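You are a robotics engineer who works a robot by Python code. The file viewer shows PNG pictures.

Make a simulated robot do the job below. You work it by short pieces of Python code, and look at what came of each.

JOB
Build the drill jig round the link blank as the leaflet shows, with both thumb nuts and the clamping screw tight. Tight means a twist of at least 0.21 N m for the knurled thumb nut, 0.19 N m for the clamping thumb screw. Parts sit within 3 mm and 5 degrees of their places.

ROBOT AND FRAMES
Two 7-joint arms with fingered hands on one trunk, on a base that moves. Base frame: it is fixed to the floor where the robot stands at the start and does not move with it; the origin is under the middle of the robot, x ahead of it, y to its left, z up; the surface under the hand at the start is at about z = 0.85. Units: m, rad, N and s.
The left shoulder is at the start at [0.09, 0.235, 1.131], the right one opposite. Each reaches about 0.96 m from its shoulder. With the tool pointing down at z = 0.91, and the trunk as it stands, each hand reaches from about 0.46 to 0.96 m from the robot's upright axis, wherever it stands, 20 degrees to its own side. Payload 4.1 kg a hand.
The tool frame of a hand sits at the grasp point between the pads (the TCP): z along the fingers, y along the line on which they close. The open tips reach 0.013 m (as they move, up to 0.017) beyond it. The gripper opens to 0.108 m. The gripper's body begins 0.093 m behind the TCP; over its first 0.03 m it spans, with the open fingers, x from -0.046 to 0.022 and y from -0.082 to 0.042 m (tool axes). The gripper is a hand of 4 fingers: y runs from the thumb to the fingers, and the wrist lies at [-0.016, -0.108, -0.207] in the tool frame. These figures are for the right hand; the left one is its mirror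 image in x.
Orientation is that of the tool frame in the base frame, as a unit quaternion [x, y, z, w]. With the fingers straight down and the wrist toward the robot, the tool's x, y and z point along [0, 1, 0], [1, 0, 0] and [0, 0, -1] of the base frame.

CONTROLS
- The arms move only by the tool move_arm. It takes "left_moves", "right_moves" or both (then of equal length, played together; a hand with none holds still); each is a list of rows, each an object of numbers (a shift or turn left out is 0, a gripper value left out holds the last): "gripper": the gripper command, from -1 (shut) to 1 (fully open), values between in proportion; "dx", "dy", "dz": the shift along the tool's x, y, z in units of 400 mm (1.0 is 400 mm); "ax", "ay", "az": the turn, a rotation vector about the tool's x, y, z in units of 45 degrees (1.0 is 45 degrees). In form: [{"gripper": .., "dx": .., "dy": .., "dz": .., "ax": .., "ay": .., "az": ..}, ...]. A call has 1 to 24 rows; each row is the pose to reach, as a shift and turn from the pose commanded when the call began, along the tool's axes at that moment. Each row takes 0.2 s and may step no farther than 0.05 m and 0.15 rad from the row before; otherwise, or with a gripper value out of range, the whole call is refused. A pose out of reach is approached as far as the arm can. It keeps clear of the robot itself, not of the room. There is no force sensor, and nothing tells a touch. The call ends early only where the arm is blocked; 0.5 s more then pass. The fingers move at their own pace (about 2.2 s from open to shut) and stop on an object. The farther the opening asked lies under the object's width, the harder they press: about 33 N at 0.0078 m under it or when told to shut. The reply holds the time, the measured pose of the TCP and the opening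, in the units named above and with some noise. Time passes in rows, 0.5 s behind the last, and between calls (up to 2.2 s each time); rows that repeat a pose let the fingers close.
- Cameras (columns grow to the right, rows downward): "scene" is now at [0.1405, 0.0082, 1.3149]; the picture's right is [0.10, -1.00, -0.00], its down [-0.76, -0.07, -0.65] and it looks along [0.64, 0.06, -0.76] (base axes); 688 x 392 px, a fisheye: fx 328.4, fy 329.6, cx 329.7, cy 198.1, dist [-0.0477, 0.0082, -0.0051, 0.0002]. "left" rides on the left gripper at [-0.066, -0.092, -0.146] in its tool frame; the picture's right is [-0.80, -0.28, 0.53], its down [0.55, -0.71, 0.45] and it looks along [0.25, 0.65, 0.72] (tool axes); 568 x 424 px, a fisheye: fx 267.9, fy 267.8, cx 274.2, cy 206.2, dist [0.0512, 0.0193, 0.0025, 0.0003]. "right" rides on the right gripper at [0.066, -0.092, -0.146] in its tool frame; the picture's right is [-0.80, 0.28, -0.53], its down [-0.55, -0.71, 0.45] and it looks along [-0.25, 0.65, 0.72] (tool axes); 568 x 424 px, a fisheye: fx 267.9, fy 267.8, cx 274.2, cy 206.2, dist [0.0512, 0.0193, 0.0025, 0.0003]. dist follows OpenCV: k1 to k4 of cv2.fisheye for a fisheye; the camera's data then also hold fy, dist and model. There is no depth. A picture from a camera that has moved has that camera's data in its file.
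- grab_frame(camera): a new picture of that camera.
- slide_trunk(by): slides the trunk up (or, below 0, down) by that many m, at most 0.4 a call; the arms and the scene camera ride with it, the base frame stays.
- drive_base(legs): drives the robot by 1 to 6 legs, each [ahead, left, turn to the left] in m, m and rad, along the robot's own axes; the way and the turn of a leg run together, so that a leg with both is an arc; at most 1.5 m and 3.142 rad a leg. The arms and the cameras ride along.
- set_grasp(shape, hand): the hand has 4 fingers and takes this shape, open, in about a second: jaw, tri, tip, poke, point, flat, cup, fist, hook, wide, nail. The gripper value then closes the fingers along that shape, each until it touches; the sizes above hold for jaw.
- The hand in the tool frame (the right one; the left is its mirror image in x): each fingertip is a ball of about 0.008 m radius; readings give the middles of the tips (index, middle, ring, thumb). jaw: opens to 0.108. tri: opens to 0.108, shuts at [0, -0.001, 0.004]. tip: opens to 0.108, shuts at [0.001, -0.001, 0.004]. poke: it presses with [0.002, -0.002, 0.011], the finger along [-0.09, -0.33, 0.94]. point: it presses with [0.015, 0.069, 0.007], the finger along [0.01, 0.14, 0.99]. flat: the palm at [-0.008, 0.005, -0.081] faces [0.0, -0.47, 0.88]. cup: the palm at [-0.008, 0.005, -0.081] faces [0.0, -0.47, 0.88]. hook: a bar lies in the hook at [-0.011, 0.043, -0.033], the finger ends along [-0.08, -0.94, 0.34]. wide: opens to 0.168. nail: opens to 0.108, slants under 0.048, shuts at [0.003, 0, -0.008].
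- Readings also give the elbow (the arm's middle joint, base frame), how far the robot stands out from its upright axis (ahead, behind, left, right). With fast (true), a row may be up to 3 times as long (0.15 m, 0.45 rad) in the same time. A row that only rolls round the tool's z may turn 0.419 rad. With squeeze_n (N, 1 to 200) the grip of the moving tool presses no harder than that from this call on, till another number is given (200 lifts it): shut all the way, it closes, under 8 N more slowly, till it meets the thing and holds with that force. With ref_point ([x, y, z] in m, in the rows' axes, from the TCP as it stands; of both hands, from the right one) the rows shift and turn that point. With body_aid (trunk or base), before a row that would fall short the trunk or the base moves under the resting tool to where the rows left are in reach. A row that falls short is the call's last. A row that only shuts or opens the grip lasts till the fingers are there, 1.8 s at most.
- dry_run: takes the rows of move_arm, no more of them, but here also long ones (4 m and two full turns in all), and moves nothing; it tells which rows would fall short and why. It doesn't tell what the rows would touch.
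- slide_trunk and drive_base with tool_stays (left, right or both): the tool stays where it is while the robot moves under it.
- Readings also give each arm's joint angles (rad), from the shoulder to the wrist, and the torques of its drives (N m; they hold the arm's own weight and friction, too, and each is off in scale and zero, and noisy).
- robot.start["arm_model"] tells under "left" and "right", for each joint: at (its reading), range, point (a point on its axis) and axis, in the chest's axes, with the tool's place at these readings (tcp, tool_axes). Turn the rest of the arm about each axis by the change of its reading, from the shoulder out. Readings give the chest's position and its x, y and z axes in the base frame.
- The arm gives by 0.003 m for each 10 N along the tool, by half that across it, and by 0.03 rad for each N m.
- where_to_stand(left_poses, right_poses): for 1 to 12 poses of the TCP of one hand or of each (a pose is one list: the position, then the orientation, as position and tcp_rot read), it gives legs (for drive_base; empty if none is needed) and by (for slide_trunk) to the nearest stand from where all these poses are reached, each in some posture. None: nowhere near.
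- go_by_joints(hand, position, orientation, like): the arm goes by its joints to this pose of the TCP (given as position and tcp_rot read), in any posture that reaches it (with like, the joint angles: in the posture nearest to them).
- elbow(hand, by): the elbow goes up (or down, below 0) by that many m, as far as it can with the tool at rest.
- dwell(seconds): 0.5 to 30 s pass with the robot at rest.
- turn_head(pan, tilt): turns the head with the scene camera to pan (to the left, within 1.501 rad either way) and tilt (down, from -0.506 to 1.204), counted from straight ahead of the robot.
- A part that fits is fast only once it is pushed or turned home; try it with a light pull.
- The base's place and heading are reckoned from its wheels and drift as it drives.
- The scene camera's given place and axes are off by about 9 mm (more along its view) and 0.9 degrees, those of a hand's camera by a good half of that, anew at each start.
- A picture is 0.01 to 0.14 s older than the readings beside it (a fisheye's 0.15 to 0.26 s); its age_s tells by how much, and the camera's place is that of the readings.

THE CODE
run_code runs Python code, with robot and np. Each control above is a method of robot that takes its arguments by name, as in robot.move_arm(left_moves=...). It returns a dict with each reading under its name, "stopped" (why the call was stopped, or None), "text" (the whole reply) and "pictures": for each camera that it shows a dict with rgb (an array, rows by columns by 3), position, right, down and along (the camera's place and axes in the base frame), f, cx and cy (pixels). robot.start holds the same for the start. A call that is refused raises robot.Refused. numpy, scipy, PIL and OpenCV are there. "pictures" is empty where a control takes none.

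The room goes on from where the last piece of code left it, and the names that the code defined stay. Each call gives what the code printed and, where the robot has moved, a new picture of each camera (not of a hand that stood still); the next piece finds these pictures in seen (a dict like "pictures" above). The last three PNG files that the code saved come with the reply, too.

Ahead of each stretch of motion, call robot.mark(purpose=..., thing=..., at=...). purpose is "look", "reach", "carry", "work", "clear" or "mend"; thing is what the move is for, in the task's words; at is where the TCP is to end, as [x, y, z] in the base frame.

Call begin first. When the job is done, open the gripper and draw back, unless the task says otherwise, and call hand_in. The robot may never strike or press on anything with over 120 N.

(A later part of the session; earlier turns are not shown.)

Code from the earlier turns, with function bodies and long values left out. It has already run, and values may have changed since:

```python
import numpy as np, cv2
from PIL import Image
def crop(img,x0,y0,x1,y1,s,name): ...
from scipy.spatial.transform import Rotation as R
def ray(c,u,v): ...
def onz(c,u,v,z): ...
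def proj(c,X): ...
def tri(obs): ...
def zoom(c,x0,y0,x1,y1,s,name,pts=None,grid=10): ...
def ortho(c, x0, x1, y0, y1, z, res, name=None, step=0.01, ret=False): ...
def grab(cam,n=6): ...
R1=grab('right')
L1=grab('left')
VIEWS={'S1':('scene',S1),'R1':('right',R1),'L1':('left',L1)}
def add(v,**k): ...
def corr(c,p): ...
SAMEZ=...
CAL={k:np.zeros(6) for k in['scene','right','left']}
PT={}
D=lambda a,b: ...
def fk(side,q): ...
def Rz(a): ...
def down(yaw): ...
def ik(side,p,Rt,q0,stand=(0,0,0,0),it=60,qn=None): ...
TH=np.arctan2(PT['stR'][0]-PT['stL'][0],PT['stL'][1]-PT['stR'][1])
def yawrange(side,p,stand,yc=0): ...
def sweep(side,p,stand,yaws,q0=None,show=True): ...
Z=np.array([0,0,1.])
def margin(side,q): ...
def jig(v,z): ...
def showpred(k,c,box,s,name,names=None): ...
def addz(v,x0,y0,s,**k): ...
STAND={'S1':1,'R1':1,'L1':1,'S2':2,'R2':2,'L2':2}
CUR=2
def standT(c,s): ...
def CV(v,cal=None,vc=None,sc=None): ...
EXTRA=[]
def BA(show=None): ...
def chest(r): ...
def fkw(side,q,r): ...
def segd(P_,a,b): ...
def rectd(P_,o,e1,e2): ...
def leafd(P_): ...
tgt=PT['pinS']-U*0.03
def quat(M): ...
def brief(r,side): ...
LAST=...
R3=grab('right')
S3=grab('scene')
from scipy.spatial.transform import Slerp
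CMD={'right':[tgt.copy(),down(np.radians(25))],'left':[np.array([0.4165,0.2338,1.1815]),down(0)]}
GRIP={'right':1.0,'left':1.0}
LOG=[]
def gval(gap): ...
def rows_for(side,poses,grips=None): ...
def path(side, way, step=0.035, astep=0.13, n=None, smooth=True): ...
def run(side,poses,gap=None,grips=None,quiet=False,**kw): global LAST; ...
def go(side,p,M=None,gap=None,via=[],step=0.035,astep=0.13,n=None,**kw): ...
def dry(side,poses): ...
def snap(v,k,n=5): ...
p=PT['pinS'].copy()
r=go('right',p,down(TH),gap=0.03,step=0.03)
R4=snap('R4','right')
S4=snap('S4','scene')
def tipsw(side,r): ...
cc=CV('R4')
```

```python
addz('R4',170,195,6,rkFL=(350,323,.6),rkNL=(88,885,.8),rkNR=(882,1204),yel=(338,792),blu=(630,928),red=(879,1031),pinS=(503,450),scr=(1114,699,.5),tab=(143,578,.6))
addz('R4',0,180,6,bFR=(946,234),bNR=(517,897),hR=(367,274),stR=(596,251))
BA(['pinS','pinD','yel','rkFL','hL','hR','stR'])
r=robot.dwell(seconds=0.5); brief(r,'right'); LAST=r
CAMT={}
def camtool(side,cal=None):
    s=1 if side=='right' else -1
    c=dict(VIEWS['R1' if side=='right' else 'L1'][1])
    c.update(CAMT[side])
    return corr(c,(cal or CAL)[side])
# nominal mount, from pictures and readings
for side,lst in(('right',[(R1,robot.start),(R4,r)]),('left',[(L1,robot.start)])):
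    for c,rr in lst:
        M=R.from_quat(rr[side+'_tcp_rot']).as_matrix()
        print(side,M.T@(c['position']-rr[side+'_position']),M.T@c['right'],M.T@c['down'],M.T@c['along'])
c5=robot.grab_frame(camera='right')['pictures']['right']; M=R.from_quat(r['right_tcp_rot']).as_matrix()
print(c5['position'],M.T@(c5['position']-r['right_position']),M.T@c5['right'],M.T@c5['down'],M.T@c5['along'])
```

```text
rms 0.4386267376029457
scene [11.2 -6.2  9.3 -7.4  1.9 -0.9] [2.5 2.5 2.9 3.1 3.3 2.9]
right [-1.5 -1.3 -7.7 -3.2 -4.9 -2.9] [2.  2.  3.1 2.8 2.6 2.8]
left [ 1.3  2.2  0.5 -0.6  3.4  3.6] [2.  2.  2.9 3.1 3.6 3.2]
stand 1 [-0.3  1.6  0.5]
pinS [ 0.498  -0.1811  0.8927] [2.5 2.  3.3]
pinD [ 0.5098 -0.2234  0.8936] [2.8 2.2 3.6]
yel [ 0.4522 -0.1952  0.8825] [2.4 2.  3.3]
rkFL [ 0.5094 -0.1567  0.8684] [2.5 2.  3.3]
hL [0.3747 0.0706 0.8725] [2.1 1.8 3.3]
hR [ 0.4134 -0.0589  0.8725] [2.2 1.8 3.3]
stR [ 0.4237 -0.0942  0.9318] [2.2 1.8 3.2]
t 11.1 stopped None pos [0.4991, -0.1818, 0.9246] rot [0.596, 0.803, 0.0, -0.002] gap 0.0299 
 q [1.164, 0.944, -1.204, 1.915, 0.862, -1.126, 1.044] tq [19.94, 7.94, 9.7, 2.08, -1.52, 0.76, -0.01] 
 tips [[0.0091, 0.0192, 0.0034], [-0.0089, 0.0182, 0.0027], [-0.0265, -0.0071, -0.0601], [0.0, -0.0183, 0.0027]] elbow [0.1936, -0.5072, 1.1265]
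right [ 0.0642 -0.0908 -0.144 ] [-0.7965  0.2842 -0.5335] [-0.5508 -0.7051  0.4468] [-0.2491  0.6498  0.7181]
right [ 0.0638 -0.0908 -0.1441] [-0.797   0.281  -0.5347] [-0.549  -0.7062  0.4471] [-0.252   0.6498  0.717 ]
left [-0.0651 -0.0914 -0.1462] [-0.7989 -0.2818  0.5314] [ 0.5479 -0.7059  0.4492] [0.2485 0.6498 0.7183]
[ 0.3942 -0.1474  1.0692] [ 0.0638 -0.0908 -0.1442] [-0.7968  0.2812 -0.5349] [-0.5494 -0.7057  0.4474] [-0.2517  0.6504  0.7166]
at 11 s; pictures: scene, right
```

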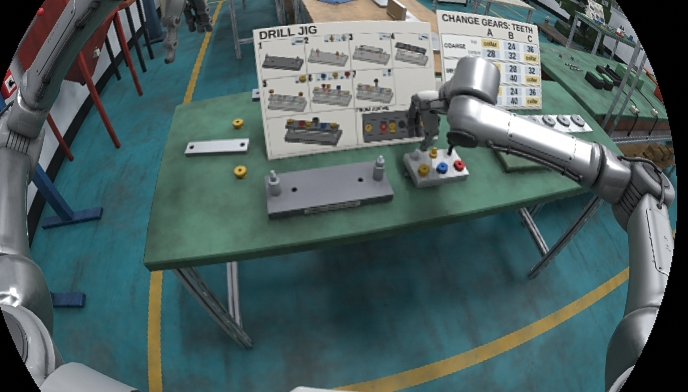

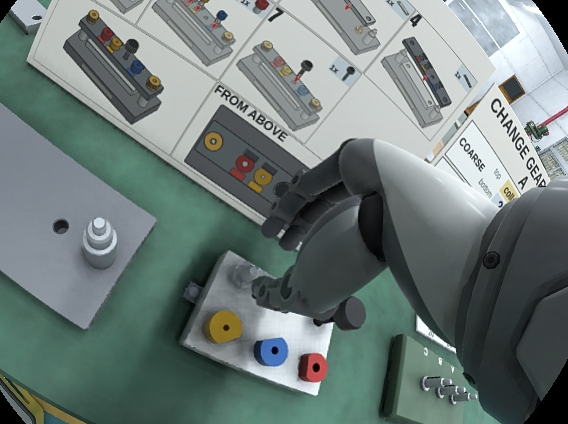

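```python
R5=snap('R5','right');S5=snap('S5','scene')
def orth(a,b,c):
    U_,_,Vt=np.linalg.svd(np.stack([a,b,c],1)); M=U_@Vt; return dict(right=M[:,0],down=M[:,1],along=M[:,2])
CAMT['right']=dict(position=np.array([0.0639,-0.0908,-0.1441]),**orth([-0.7967,0.2825,-0.5343],[-0.550,-0.7054,0.4471],[-0.2505,0.650,0.7173]))
CAMT['left']=dict(position=np.array([-0.0651,-0.0914,-0.1462]),**orth([-0.7985,-0.282,0.532],[0.5485,-0.7058,0.4485],[0.249,0.650,0.718]))
def ballpts(c,X,rad=0.008,n=24):
    d=np.array(X)-c['position']; d/=np.linalg.norm(d); a=np.cross(d,[0.3,0.5,0.8]); a/=np.linalg.norm(a); b=np.cross(d,a)
    t=np.linspace(0,2*np.pi,n,endpoint=False)[:,None]
    return proj(c,np.array(X)+rad*(np.cos(t)*a+np.sin(t)*b))
def zoom2(c,x0,y0,x1,y1,s,name,curves=[],pts=None,gamma=1.0):
    img=c['rgb'] if isinstance(c,dict) else c
    img=(255*(img/255.)**gamma).astype(np.uint8)
    zoom(img,x0,y0,x1,y1,s,name,pts=pts)
    a=np.array(Image.open(name))
    for cu in curves:
        for p in cu: cv2.circle(a,(int(round((p[0]-x0+0.5)*s)),int(round((p[1]-y0+0.5)*s))),1,(255,0,255),-1)
    Image.fromarray(a).save(name)
ct=camtool('right')
zoom2(R5,225,200,335,325,8,'a.png',[ballpts(ct,t) for t in np.array(r['right_fingertips'])[[0,1,3]]],gamma=0.6)
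zoom2(R3,225,160,345,375,5,'b.png',[ballpts(ct,t) for t in [[0.0096, 0.0615, 0.004], [-0.0101, 0.0618, 0.0037], [-0.0059, -0.061, 0.002]]],gamma=0.6)
zoom2(S5,395,105,460,175,12,'c.png',[ballpts(CV('S5'),t,n=16) for t in tipsw('right',r)[[0,1,3]]],gamma=0.6,pts=[proj(CV('S5'),PT[n]) for n in PT])
```

```text
at 11 s; pictures: a.png, b.png, c.png
```

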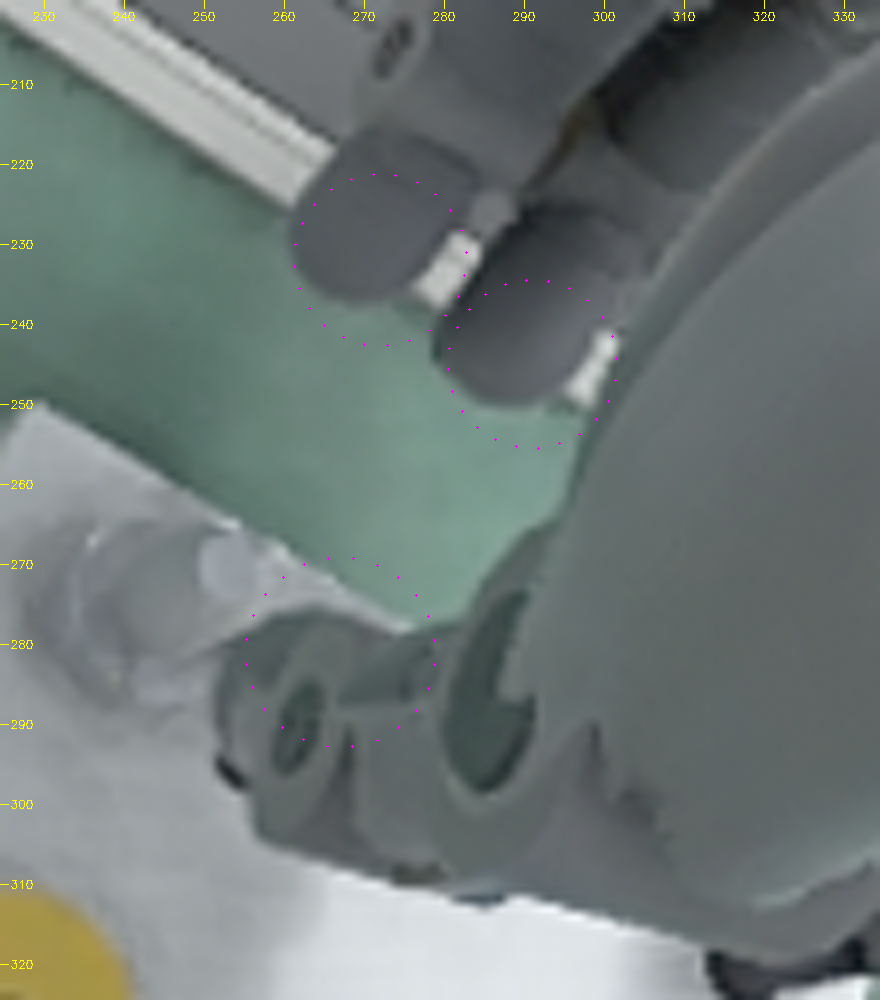

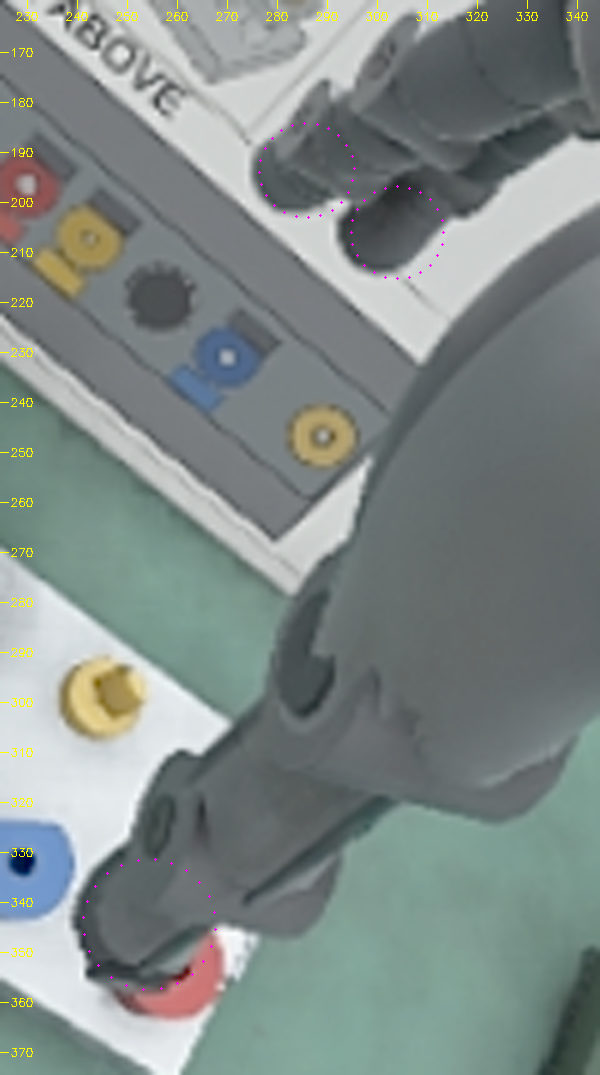

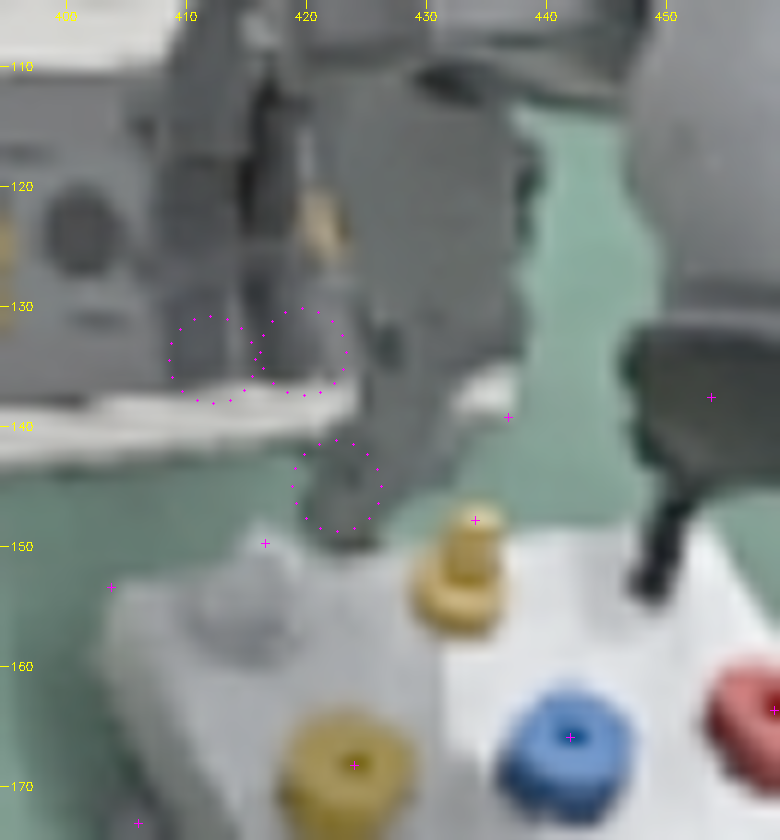

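```python
_t=np.array([[0.0096, 0.0615, 0.004], [-0.0101, 0.0618, 0.0037], [-0.0059, -0.061, 0.002]])
_o=proj(camtool('right'),_t)+np.array([[-1.0,-0.6],[-1.8,-0.6],[-1.0,0.2]])
EXTRA.append(lambda pt,cal,_t=_t,_o=_o:((proj(camtool('right',cal),_t)-_o)/1.3).ravel())
BA(['pinS','pinD','yel','blu','red','scr','rkFL','hL','hR','stR','stL','lfBL'])
def circ(c,p,z,rad,n=28):
    t=np.linspace(0,2*np.pi,n,endpoint=False)
    return proj(c,np.stack([p[0]+rad*np.cos(t),p[1]+rad*np.sin(t),np.full(n,z)],1))
zr=PT['rkFL'][2]; zb=PT['hR'][2]
cc=CV('R4'); p=PT['pinS']
zoom2(R5,220,255,270,300,18,'a.png',[circ(cc,p,zr,0.0095),circ(cc,p,zr+0.006,0.0095),circ(cc,p,zr+0.006,0.006),circ(cc,p,p[2],0.0035)],gamma=1.3)
p=PT['stR']
zoom2(R5,45,205,125,275,13,'b.png',[circ(cc,p,zb,0.011),circ(cc,p,zb+0.032,0.011),circ(cc,p,zb+0.032,0.008),circ(cc,p,p[2],0.003),circ(cc,p,zb+0.046,0.007),circ(cc,PT['hR'],zb,0.006)])
cc=CV('R3'); p=PT['pinD']
zoom2(R3,228,282,262,314,28,'c.png',[circ(cc,p,zr,0.0095),circ(cc,p,zr+0.006,0.0095),circ(cc,p,p[2],0.0035)])
```

```text
rms 0.43984695795108714
scene [11.8 -6.4  9.2 -7.1  2.1 -0.6] [2.1 2.  1.9 3.1 3.  2.6]
right [-0.7 -1.  -7.3 -3.2 -4.6 -2.4] [0.7 0.9 1.7 2.6 2.3 2.5]
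left [ 1.4  1.5  0.6 -0.2  3.4  3.8] [1.8 1.6 2.  3.  3.4 2.9]
stand 1 [-0.1  1.7  0.5]
pinS [ 0.4987 -0.1819  0.8925] [1.4 0.9 2.1]
pinD [ 0.5104 -0.2242  0.8935] [1.8 1.2 2.4]
yel [ 0.4527 -0.196   0.8823] [1.3 0.8 2. ]
blu [ 0.4656 -0.239   0.8823] [1.4 0.9 2. ]
red [ 0.4785 -0.2822  0.8823] [1.4 1.  2. ]
scr [ 0.5237 -0.2677  0.9188] [1.5 1.1 2. ]
rkFL [ 0.5101 -0.1574  0.8682] [1.5 0.9 2. ]
hL [0.3753 0.0701 0.8723] [1.3 1.1 2. ]
hR [ 0.414  -0.0595  0.8723] [1.3 0.9 2. ]
stR [ 0.4243 -0.0949  0.9317] [1.2 0.8 1.9]
stL [0.3647 0.1055 0.9317] [1.4 1.2 1.9]
lfBL [0.4746 0.1491 0.8524] [1.6 1.4 2.1]
at 11 s; pictures: a.png, b.png, c.png
```

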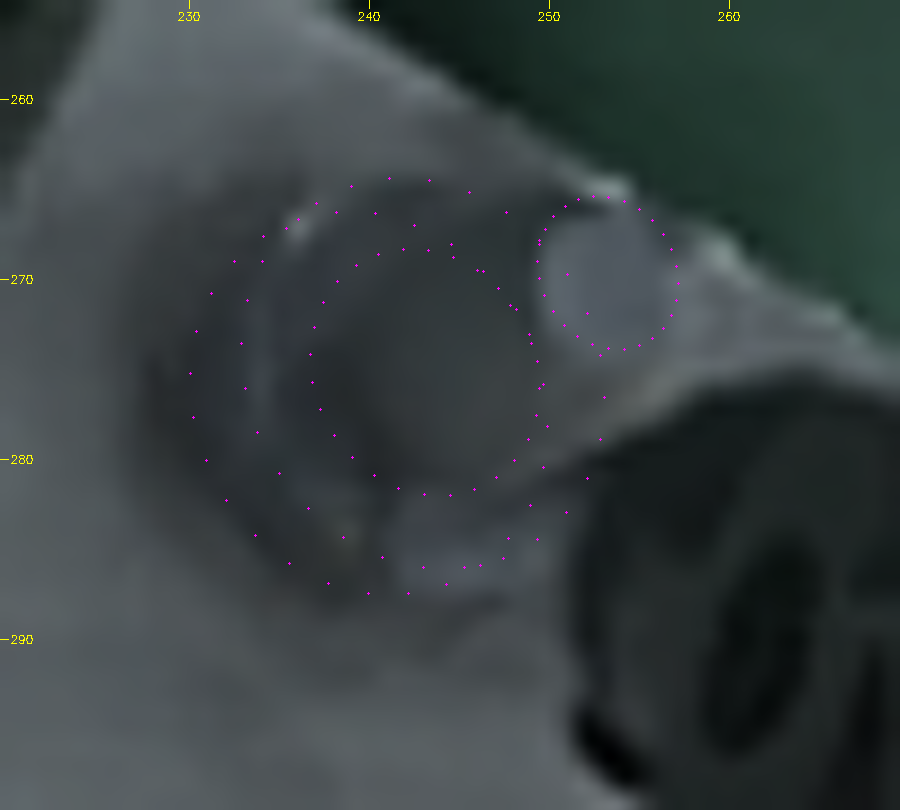

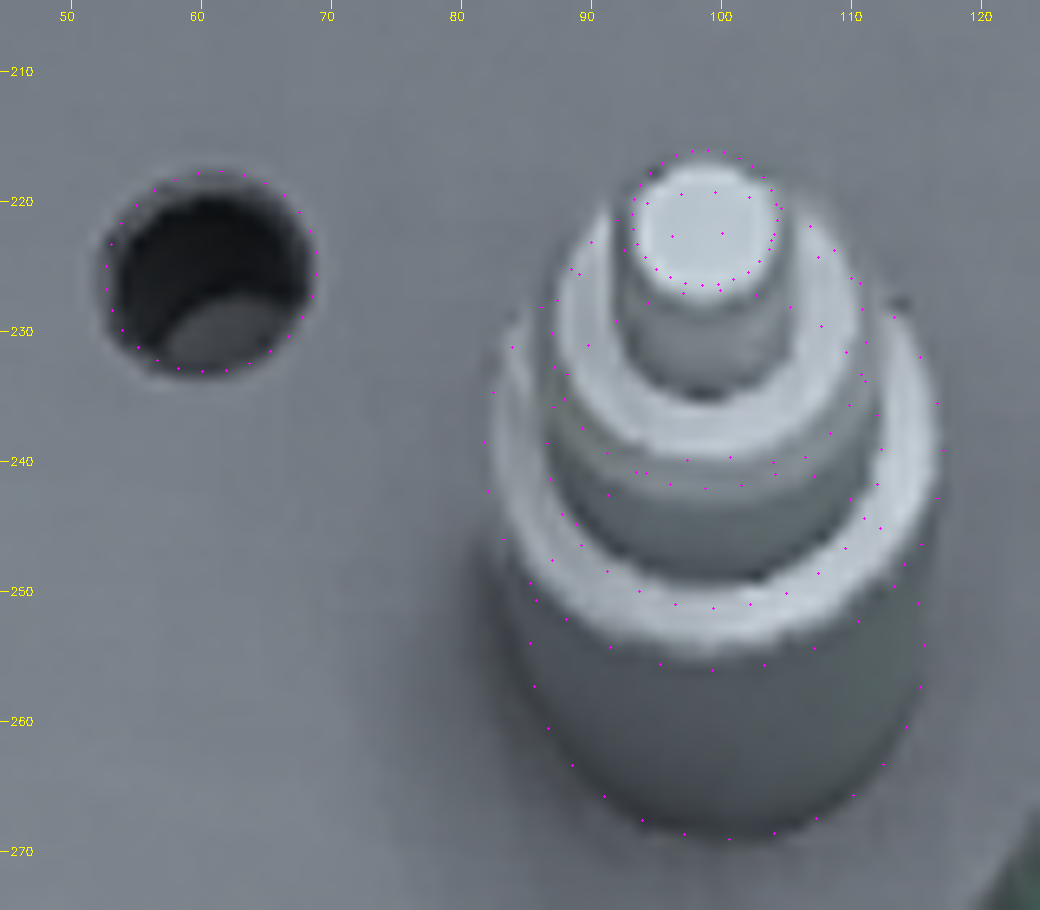

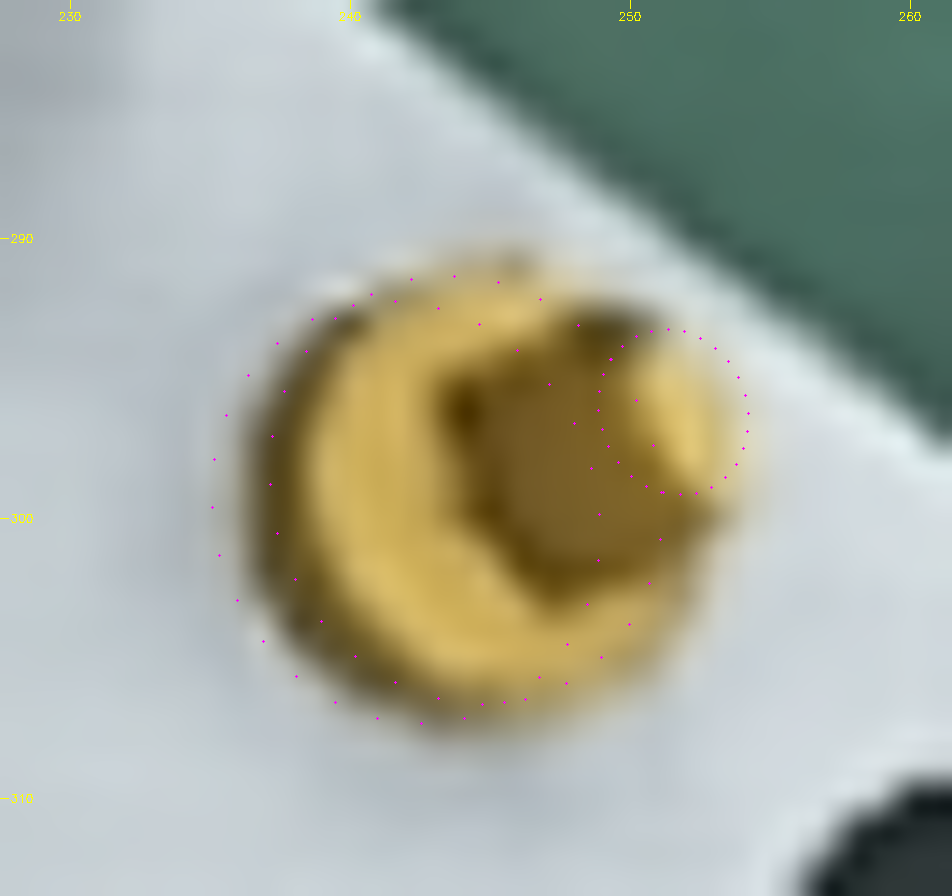

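```python
TH=np.arctan2(PT['stR'][0]-PT['stL'][0],PT['stL'][1]-PT['stR'][1]); print(np.degrees(TH))
U=np.array([np.cos(TH),np.sin(TH),0]);V=np.array([-np.sin(TH),np.cos(TH),0])
a=onz(CV('R3'),243.75,295.25,zr+0.006);b=onz(CV('R3'),247.3,302.9,zr+0.006); print('diamond',a,b,np.degrees(np.arctan2(*(a-b)[[1,0]])),np.linalg.norm(a-b))
def hold(side,n=1): return [(CMD[side][0].copy(),CMD[side][1].copy())]*n
p=PT['pinS']-U*0.0016-[0.0003,0,0]; p[2]=0.888
ps=path('right',[(p,CMD['right'][1])],step=0.014)
r=run('right',ps+[ps[-1]],gap=0.03)
```

```text
16.566666471144902
diamond [ 0.513  -0.2204  0.8742] [ 0.5104 -0.2304  0.8742] 75.1954607553254 0.010330657281830951
t 12.3 stop None cmd [ 0.4968 -0.1824  0.888 ] read-cmd mm [-0.2  1.3  1.6] mrad [2.4 3.2 2.8] gap 0.0284 tq [19.64, 8.15, 9.68, 1.96, -1.41, 0.78, 0.06]
at 12 s; pictures: scene, right
```

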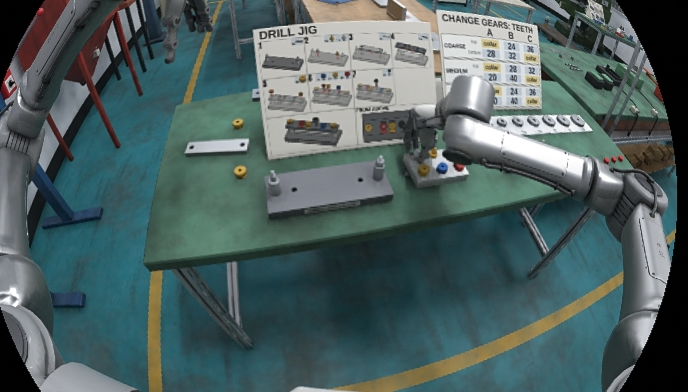

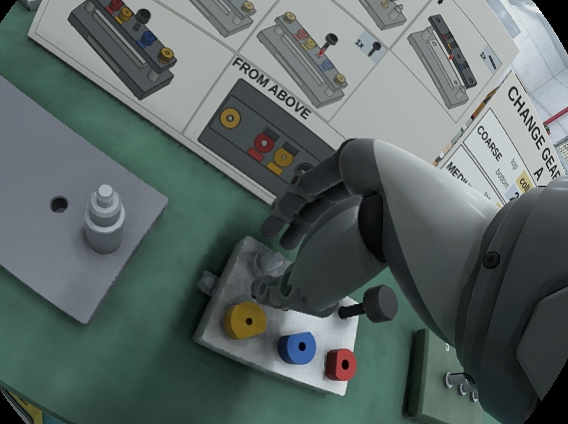

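```python
R6=snap('R6','right'); brief(r,'right')
cc=CV('R6'); p=PT['pinS']
def tool_from_cam(side,c):
    # TCP pose implied by the camera pose of a picture (uncorrected)
    t=CAMT[side]; Mt=np.stack([t['right'],t['down'],t['along']],1); o=orth(c['right'],c['down'],c['along']); Mw=np.stack([o['right'],o['down'],o['along']],1)
    M=Mw@Mt.T; return c['position']-M@t['position'],M
pp,MM=tool_from_cam('right',R6); print(pp,pp-CMD['right'][0],MM.T@(p-pp))
ct=camtool('right')
zoom2(R6,215,200,365,385,6,'a.png',[ballpts(ct,t) for t in np.array(r['right_fingertips'])[[0,1,3]]]+[circ(cc,p,zr+0.006,0.01),circ(cc,p,p[2],0.0035)],gamma=0.7,pts=[proj(cc,PT[n]) for n in PT])
```

```text
t 12.3 stopped None pos [0.4966, -0.1811, 0.8896] rot [0.596, 0.803, 0.0, -0.002] gap 0.0284 
 q [1.107, 0.918, -1.222, 1.895, 0.789, -1.094, 1.058] tq [19.64, 8.15, 9.68, 1.96, -1.41, 0.78, 0.06] 
 tips [[0.0101, 0.0221, 0.0047], [-0.0089, 0.0227, 0.0038], [-0.0274, -0.0072, -0.0582], [-0.0015, -0.024, 0.0031]] elbow [0.1901, -0.5031, 1.1053]
[ 0.4971 -0.1818  0.8887] [0.0003 0.0006 0.0007] [-0.0006  0.0015 -0.0038]
at 12 s; pictures: a.png
```

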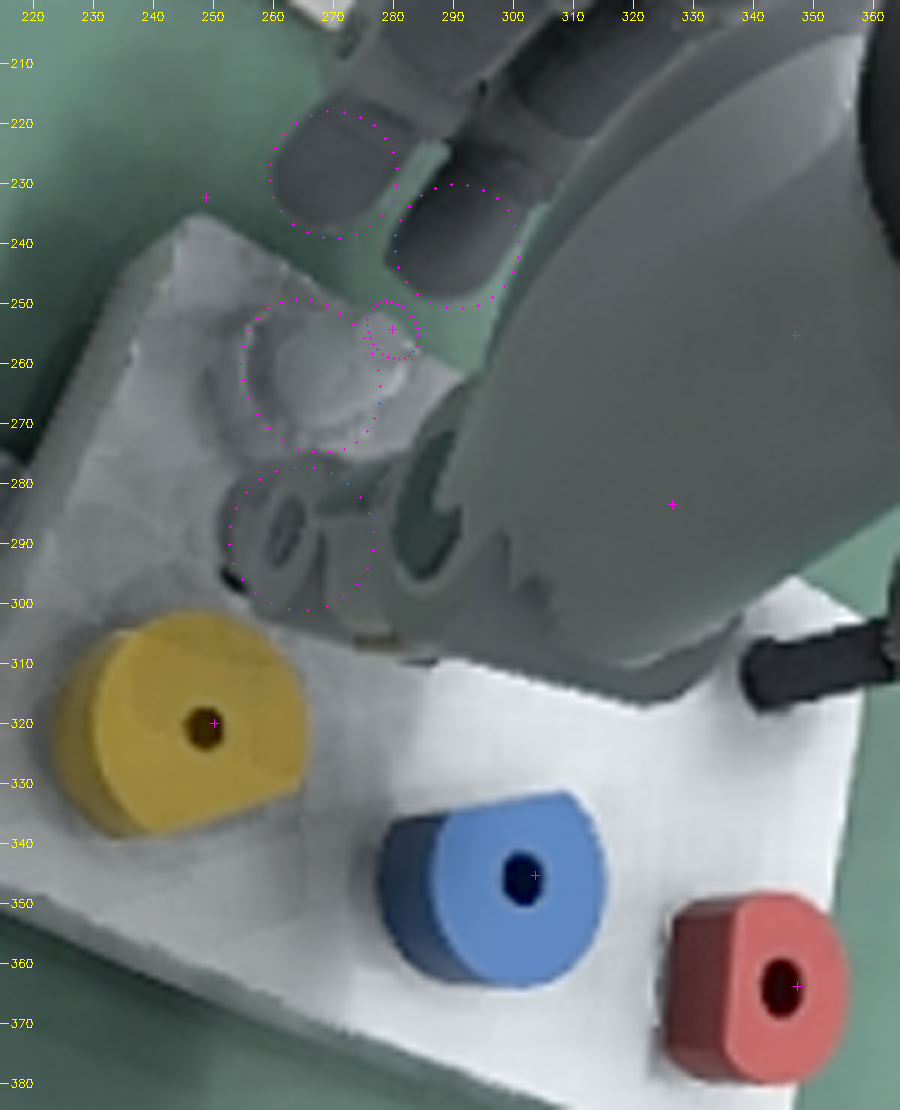

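```python
addz('R6',215,200,6,yel=(205,728),blu=(523,878),red=(782,987),pinS=(382,338,.6))
r=run('right',hold('right',2),grips=[-1,-1],squeeze_n=22); brief(r,'right')
```

```text
t 14.0 stop None cmd [ 0.4968 -0.1824  0.888 ] read-cmd mm [0.4 0.7 2.2] mrad [ 1.6 -1.2  2.8] gap 0.0031 tq [18.68, 7.24, 8.77, 1.84, -1.1, 0.61, 0.05]
t 14.0 stopped None pos [0.4972, -0.1817, 0.8902] rot [0.596, 0.803, 0.001, 0.0] gap 0.0031 
 q [1.107, 0.92, -1.222, 1.897, 0.789, -1.094, 1.058] tq [18.68, 7.24, 8.77, 1.84, -1.1, 0.61, 0.05] 
 tips [[0.0091, 0.0052, 0.0048], [-0.009, 0.0127, 0.0049], [-0.0267, -0.0069, -0.0626], [-0.0003, -0.0121, 0.0026]] elbow [0.1915, -0.505, 1.106]
at 14 s; pictures: scene, right
```

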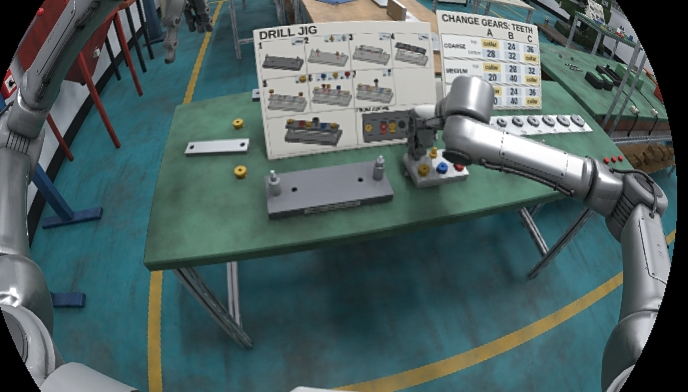

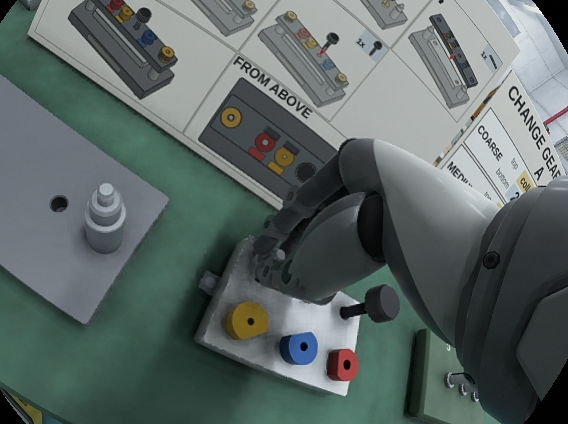

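```python
R7=snap('R7','right'); S7=snap('S7','scene')
cc=CV('R7'); p=PT['pinS']
pp,MM=tool_from_cam('right',R7); print(pp,pp-CMD['right'][0],MM.T@(p-pp))
zoom2(R7,235,215,315,305,12,'a.png',[ballpts(ct,t) for t in np.array(r['right_fingertips'])[[0,1,3]]]+[circ(cc,p,p[2],0.0035)],gamma=0.6)
zoom2(R7,235,215,315,305,12,'b.png',gamma=0.6)
zoom2(S7,395,115,460,185,12,'c.png',[ballpts(CV('S7'),t,n=16) for t in tipsw('right',r)[[0,1,3]]],gamma=0.6,pts=[proj(CV('S7'),PT[n]) for n in PT])
```

```text
[ 0.4945 -0.1817  0.8909] [-0.0023  0.0007  0.0029] [-0.0014  0.0039 -0.0016]
at 14 s; pictures: a.png, b.png, c.png
```

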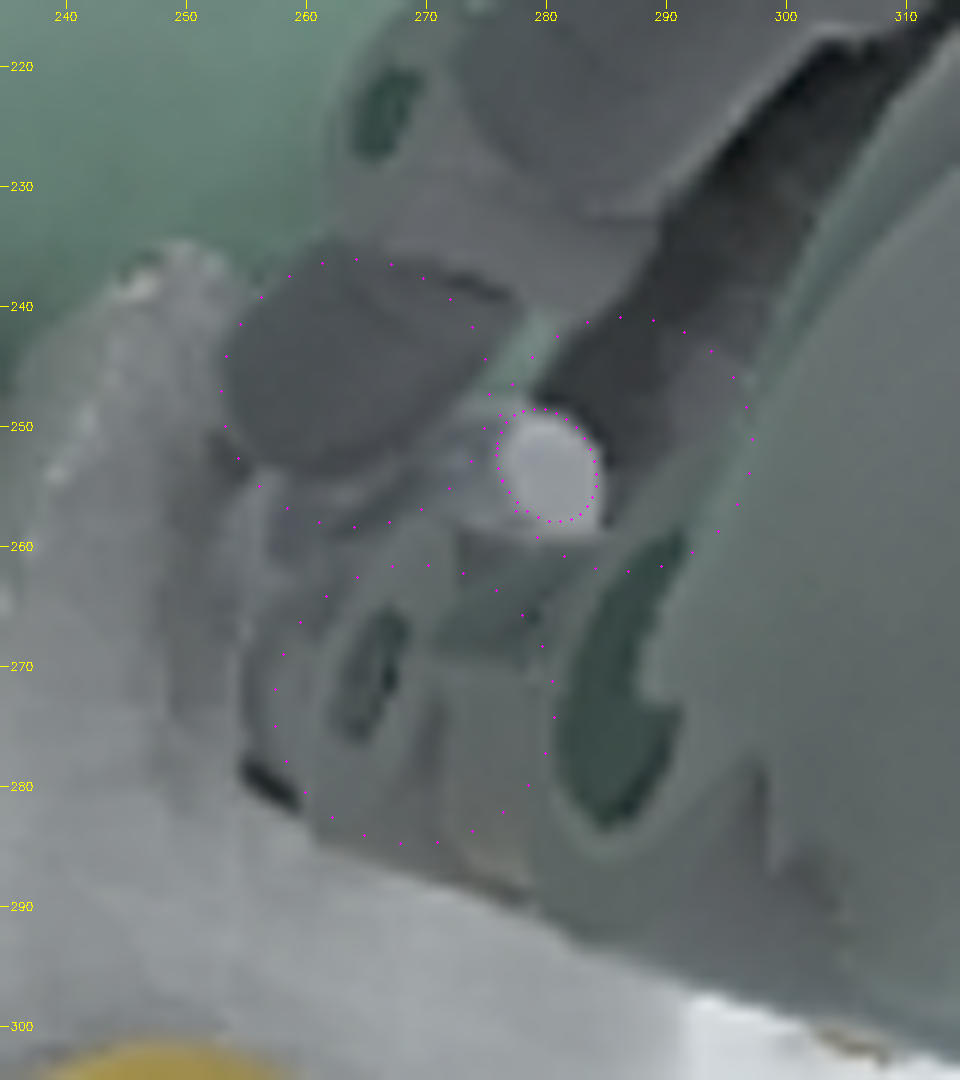

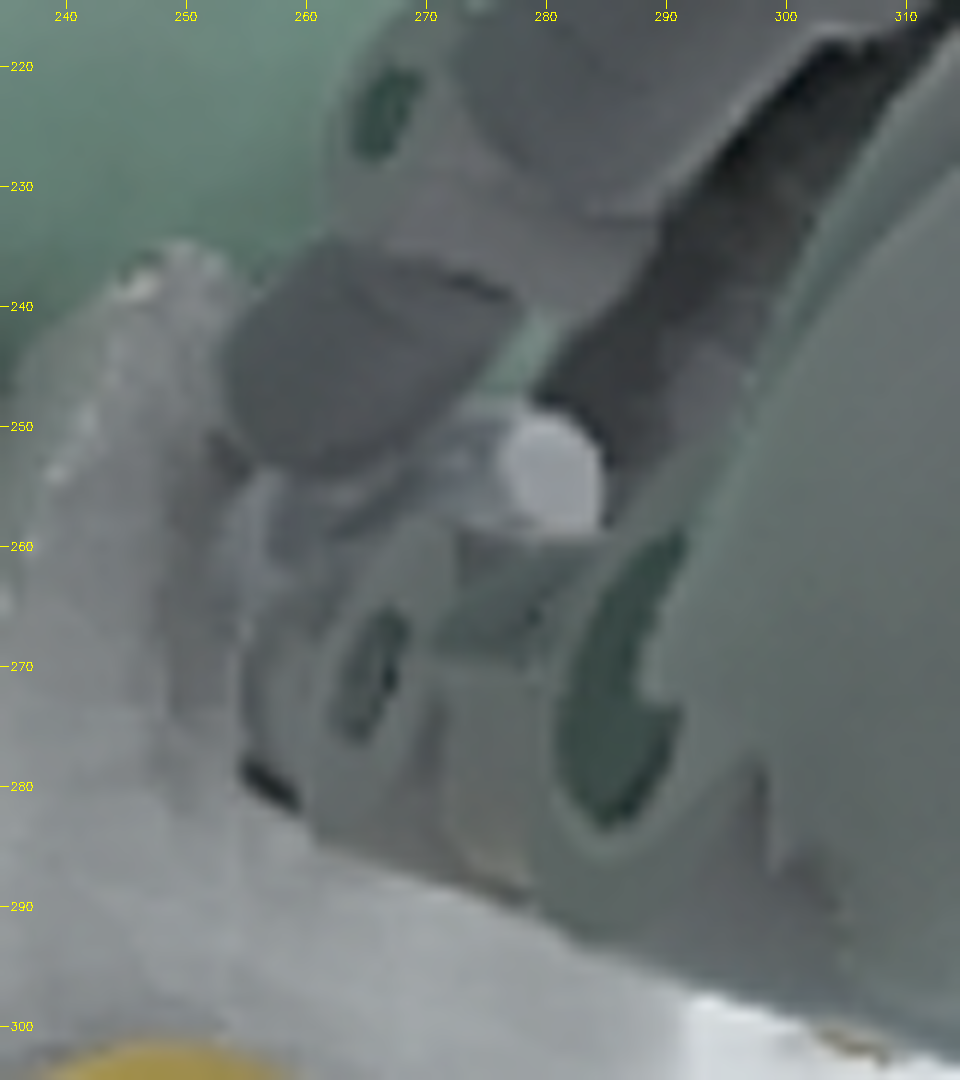

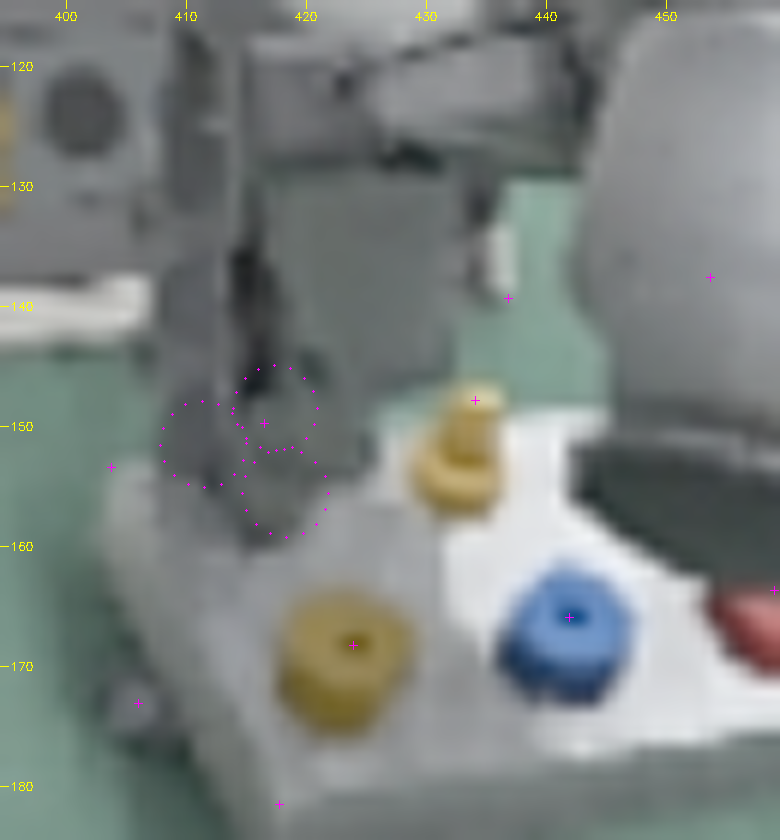

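```python
p0=CMD['right'][0].copy(); M=CMD['right'][1]
pe=PT['hL']+V*0.002-U*0.001; pe[2]=0.888+0.004+0.024
robot.mark(purpose='carry',thing='round locating pin',at=[round(x,3) for x in PT['hL'][:2]]+[0.892])
up=[(p0+Z*h,M) for h in(0.004,0.012,0.024)]
r=run('right',up+[(p0+Z*0.045,M),(p0+Z*0.052,M),(p0+Z*0.052,M)]); brief(r,'right')
```

```text
t 15.7 stop None cmd [ 0.4968 -0.1824  0.94  ] read-cmd mm [-1.5 -0.2 -0.8] mrad [1.2 1.6 2.8] gap 0.0015 tq [20.61, 8.68, 9.87, 1.68, -1.43, 0.78, 0.06]
t 15.7 stopped None pos [0.4953, -0.1826, 0.9392] rot [0.596, 0.803, 0.0, -0.001] gap 0.0015 
 q [1.175, 0.955, -1.192, 1.936, 0.88, -1.147, 1.045] tq [20.61, 8.68, 9.87, 1.68, -1.43, 0.78, 0.06] 
 tips [[0.0086, 0.0039, 0.004], [-0.0089, 0.0131, 0.0059], [-0.0268, -0.0035, -0.0714], [0.0012, -0.0071, 0.0026]] elbow [0.1919, -0.5055, 1.1376]
at 16 s; pictures: scene, right
```

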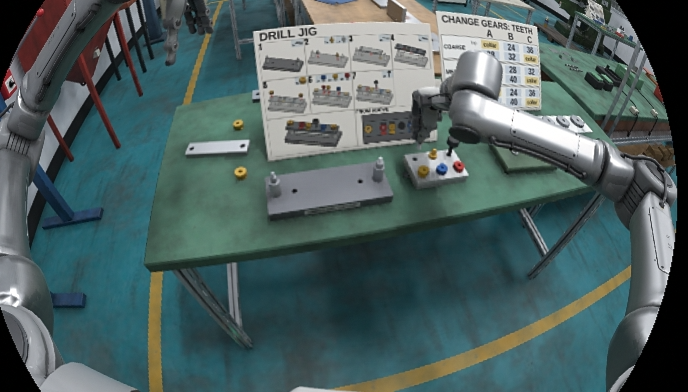

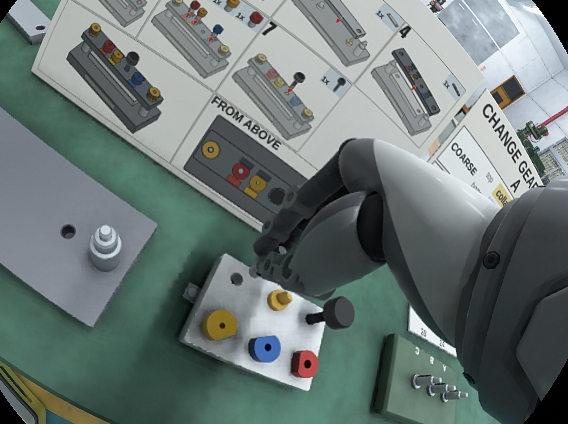

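```python
R8=snap('R8','right'); S8=snap('S8','scene'); L8=snap('L8','left')
zoom2(R8,220,215,315,315,11,'a.png',[ballpts(ct,t) for t in np.array(r['right_fingertips'])[[0,1,3]]],gamma=0.6)
zoom2(S8,395,100,460,170,12,'b.png',[ballpts(CV('S8'),t,n=16) for t in tipsw('right',r)[[0,1,3]]],gamma=0.7)
zoom2(L8,490,60,568,170,9,'c.png',[ballpts(CV('L8'),t,n=16) for t in tipsw('right',r)[[0,1,3]]],gamma=0.7)
```

```text
at 16 s; pictures: a.png, b.png, c.png
```

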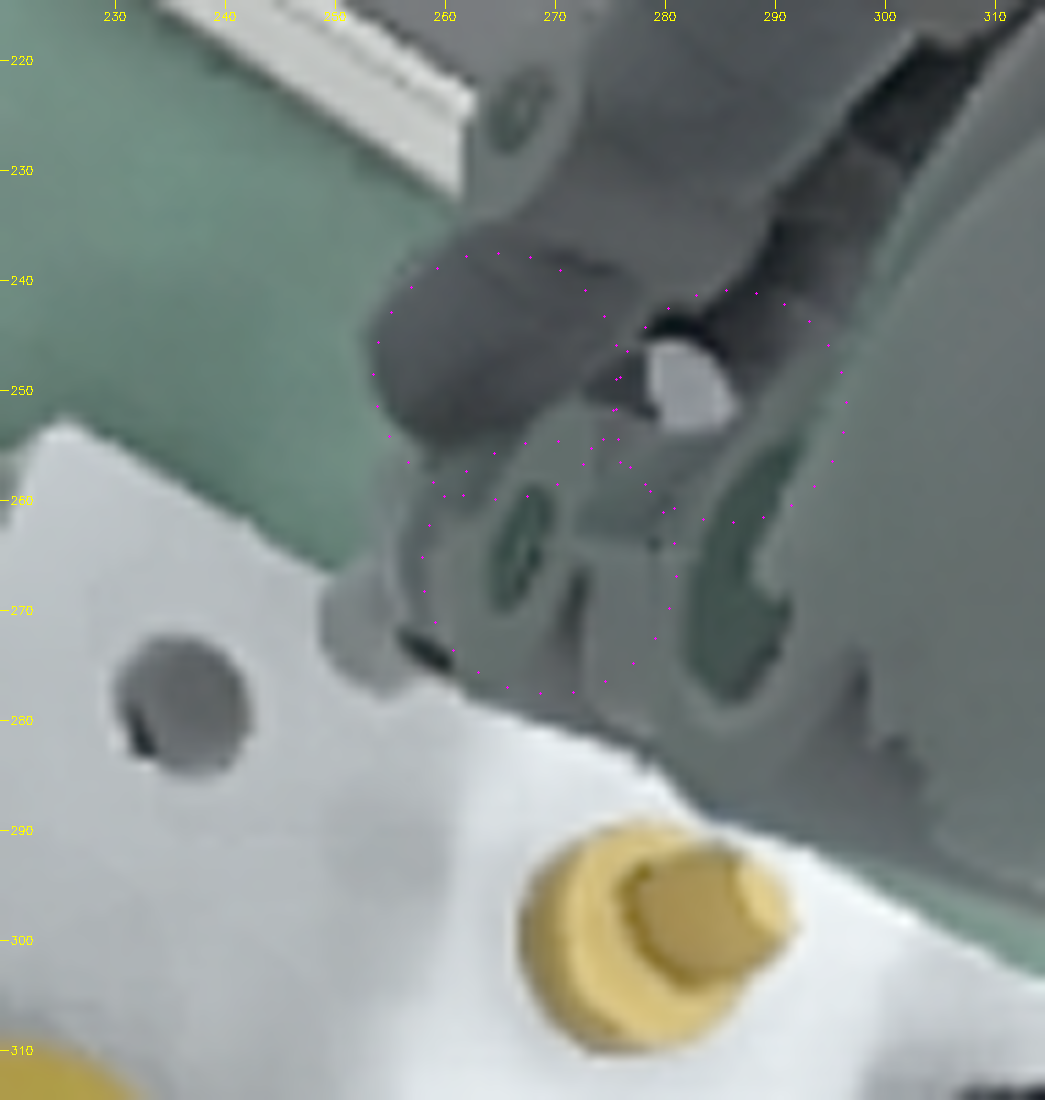

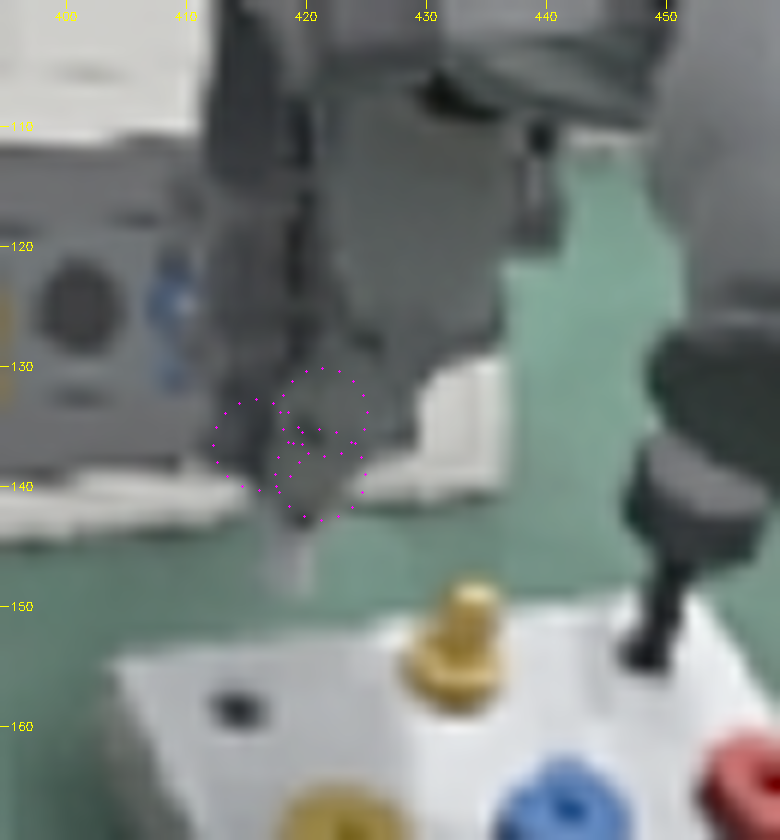

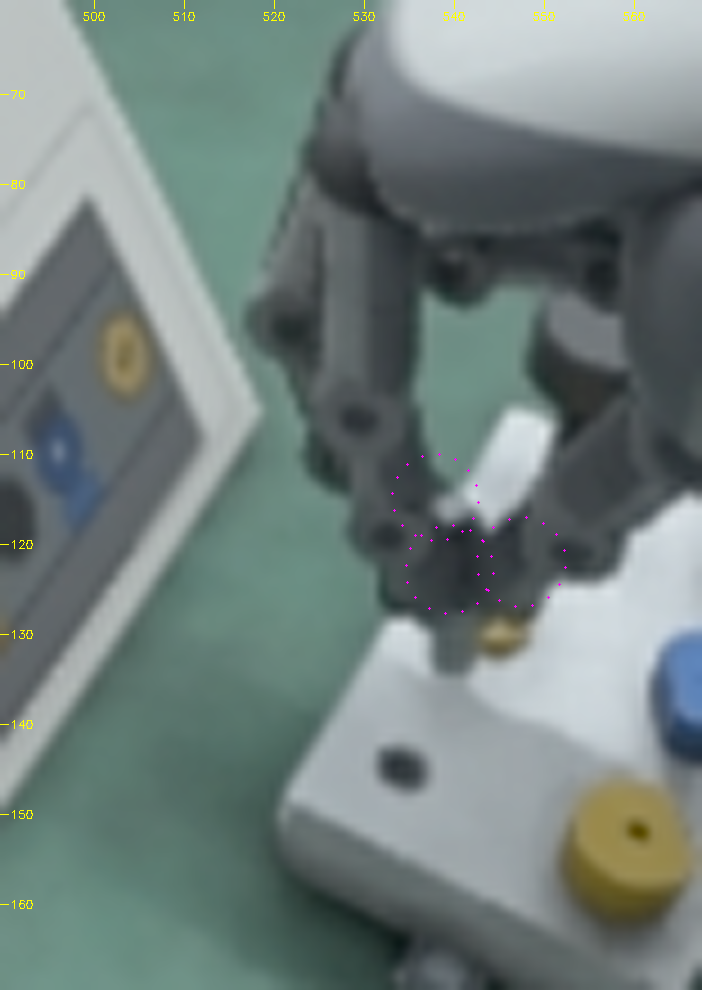

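```python
addz('R8',220,215,11,rkFL=(62,415,.6),rkH=(183,706))
addz('S8',395,100,12,rkFL=(104,662),rkH=(239,710),pinD=(476,594),blu=(570,809))
addz('L8',490,60,9,rkH=(403,769),yel=(638,831),lfBR=(265,410))
SAMEZ[4].append('rkH')
BA(['pinS','rkH','pinD','hL','hR'])
cr,cs,cl=CV('R8'),CV('S8'),CV('L8')
zp=lambda x0,y0,s,X,Y:(x0+X/s-0.5,y0+Y/s-0.5)
T,e=tri([(cr,*zp(220,215,11,690,387)),(cl,*zp(490,60,9,455,508))]);print(T,e)
B,e=tri([(cr,*zp(220,215,11,378,632)),(cl,*zp(490,60,9,453,658)),(cs,*zp(395,100,12,287,578))]);print(B,e)
pp,MM=tool_from_cam('right',R8)
print(MM.T@(T-pp),MM.T@(B-pp),np.linalg.norm(T-B))
for z in(-0.004,-0.002,0): print(z,onz(ct,*zp(220,215,11,690,387),z))
for z in(0.03,0.033,0.036): print(z,onz(ct,*zp(220,215,11,378,632),z))
```

```text
rms 0.4423241484815205
scene [11.3 -5.6  9.  -7.9  2.4 -0.4] [2.1 2.  1.9 2.8 2.9 2.6]
right [-0.6 -1.2 -7.2 -4.4 -5.  -3.2] [0.7 0.9 1.6 2.5 2.1 2.5]
left [ 1.1  2.1  1.  -0.9  3.6  3.3] [1.8 1.5 2.  2.9 3.3 2.9]
stand 1 [0.1 1.6 0.7]
pinS [ 0.4988 -0.1822  0.8909] [1.4 0.8 2. ]
rkH [ 0.4987 -0.1821  0.8666] [1.4 0.9 2. ]
pinD [ 0.5108 -0.2249  0.8916] [1.8 1.1 2.3]
hL [0.375  0.0704 0.8709] [1.3 1.  1.9]
hR [ 0.4138 -0.0595  0.8709] [1.2 0.8 1.9]
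[ 0.5037 -0.1813  0.9398] [array([-0.3,  0.1]), array([-0. , -0.2])]
[ 0.4964 -0.1838  0.9024] [array([0.4, 0.1]), array([ 0.1, -0.2]), array([-0.3,  0.2])]
[-0.0025  0.0089 -0.0007] [-0.0029  0.0014  0.0368] 0.03818288230131941
-0.004 [-0.001   0.0058 -0.004 ]
-0.002 [-0.0019  0.0072 -0.002 ]
0 [-0.0028  0.0086  0.    ]
0.03 [ 0.0001 -0.0031  0.03  ]
0.033 [-0.001  -0.0016  0.033 ]
0.036 [-0.0021 -0.0001  0.036 ]
at 16 s; pictures: none, as the robot has not moved
```

```python
def align(dtool,yaw):
    # tool orientation with heading yaw such that the tool-frame direction dtool points straight down
    d=np.array(dtool,float); d/=np.linalg.norm(d); ax=np.cross(d,[0,0,1]); s=np.linalg.norm(ax)
    Q=R.from_rotvec(ax/s*np.arcsin(s)).as_matrix() if s>1e-9 else np.eye(3)
    return down(yaw)@Q
Bt=np.array([-0.0025,0.0006,0.0365]); Tt=np.array([-0.0024,0.0083,-0.0009])
M=align(Bt-Tt,TH); print(M@(Bt-Tt))
pe=PT['hL']+Z*0.013-M@Bt
p0=CMD['right'][0]
w1=p0+(pe-p0)*0.12; w1[2]=0.975
w2=p0+(pe-p0)*0.85; w2[2]=0.975
w3=pe+Z*0.025
ps=path('right',[(w1,CMD['right'][1]),(w2,M),(w3,M),(pe,M)],step=0.03)
r=run('right',ps+[ps[-1]]); brief(r,'right')
```

```text
[ 0.      0.     -0.0382]
t 19.1 stop None cmd [0.3667 0.0705 0.9196] read-cmd mm [ 0.5 -0.1  0.7] mrad [-1.1  2.2  0.2] gap 0.0005 tq [18.98, 3.3, 9.37, 3.14, -1.68, 0.33, 0.08]
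t 19.1 stopped None pos [0.3672, 0.0704, 0.9203] rot [0.595, 0.798, 0.081, 0.059] gap 0.0005 
 q [1.243, 0.429, -1.403, 2.077, 0.396, -1.567, 1.6] tq [18.98, 3.3, 9.37, 3.14, -1.68, 0.33, 0.08] 
 tips [[0.0072, 0.0004, 0.0028], [-0.0102, 0.0129, 0.0059], [-0.0268, -0.0035, -0.0714], [0.0012, -0.0046, 0.0015]] elbow [0.2556, -0.3255, 1.0698]
at 19 s; pictures: scene, right
```

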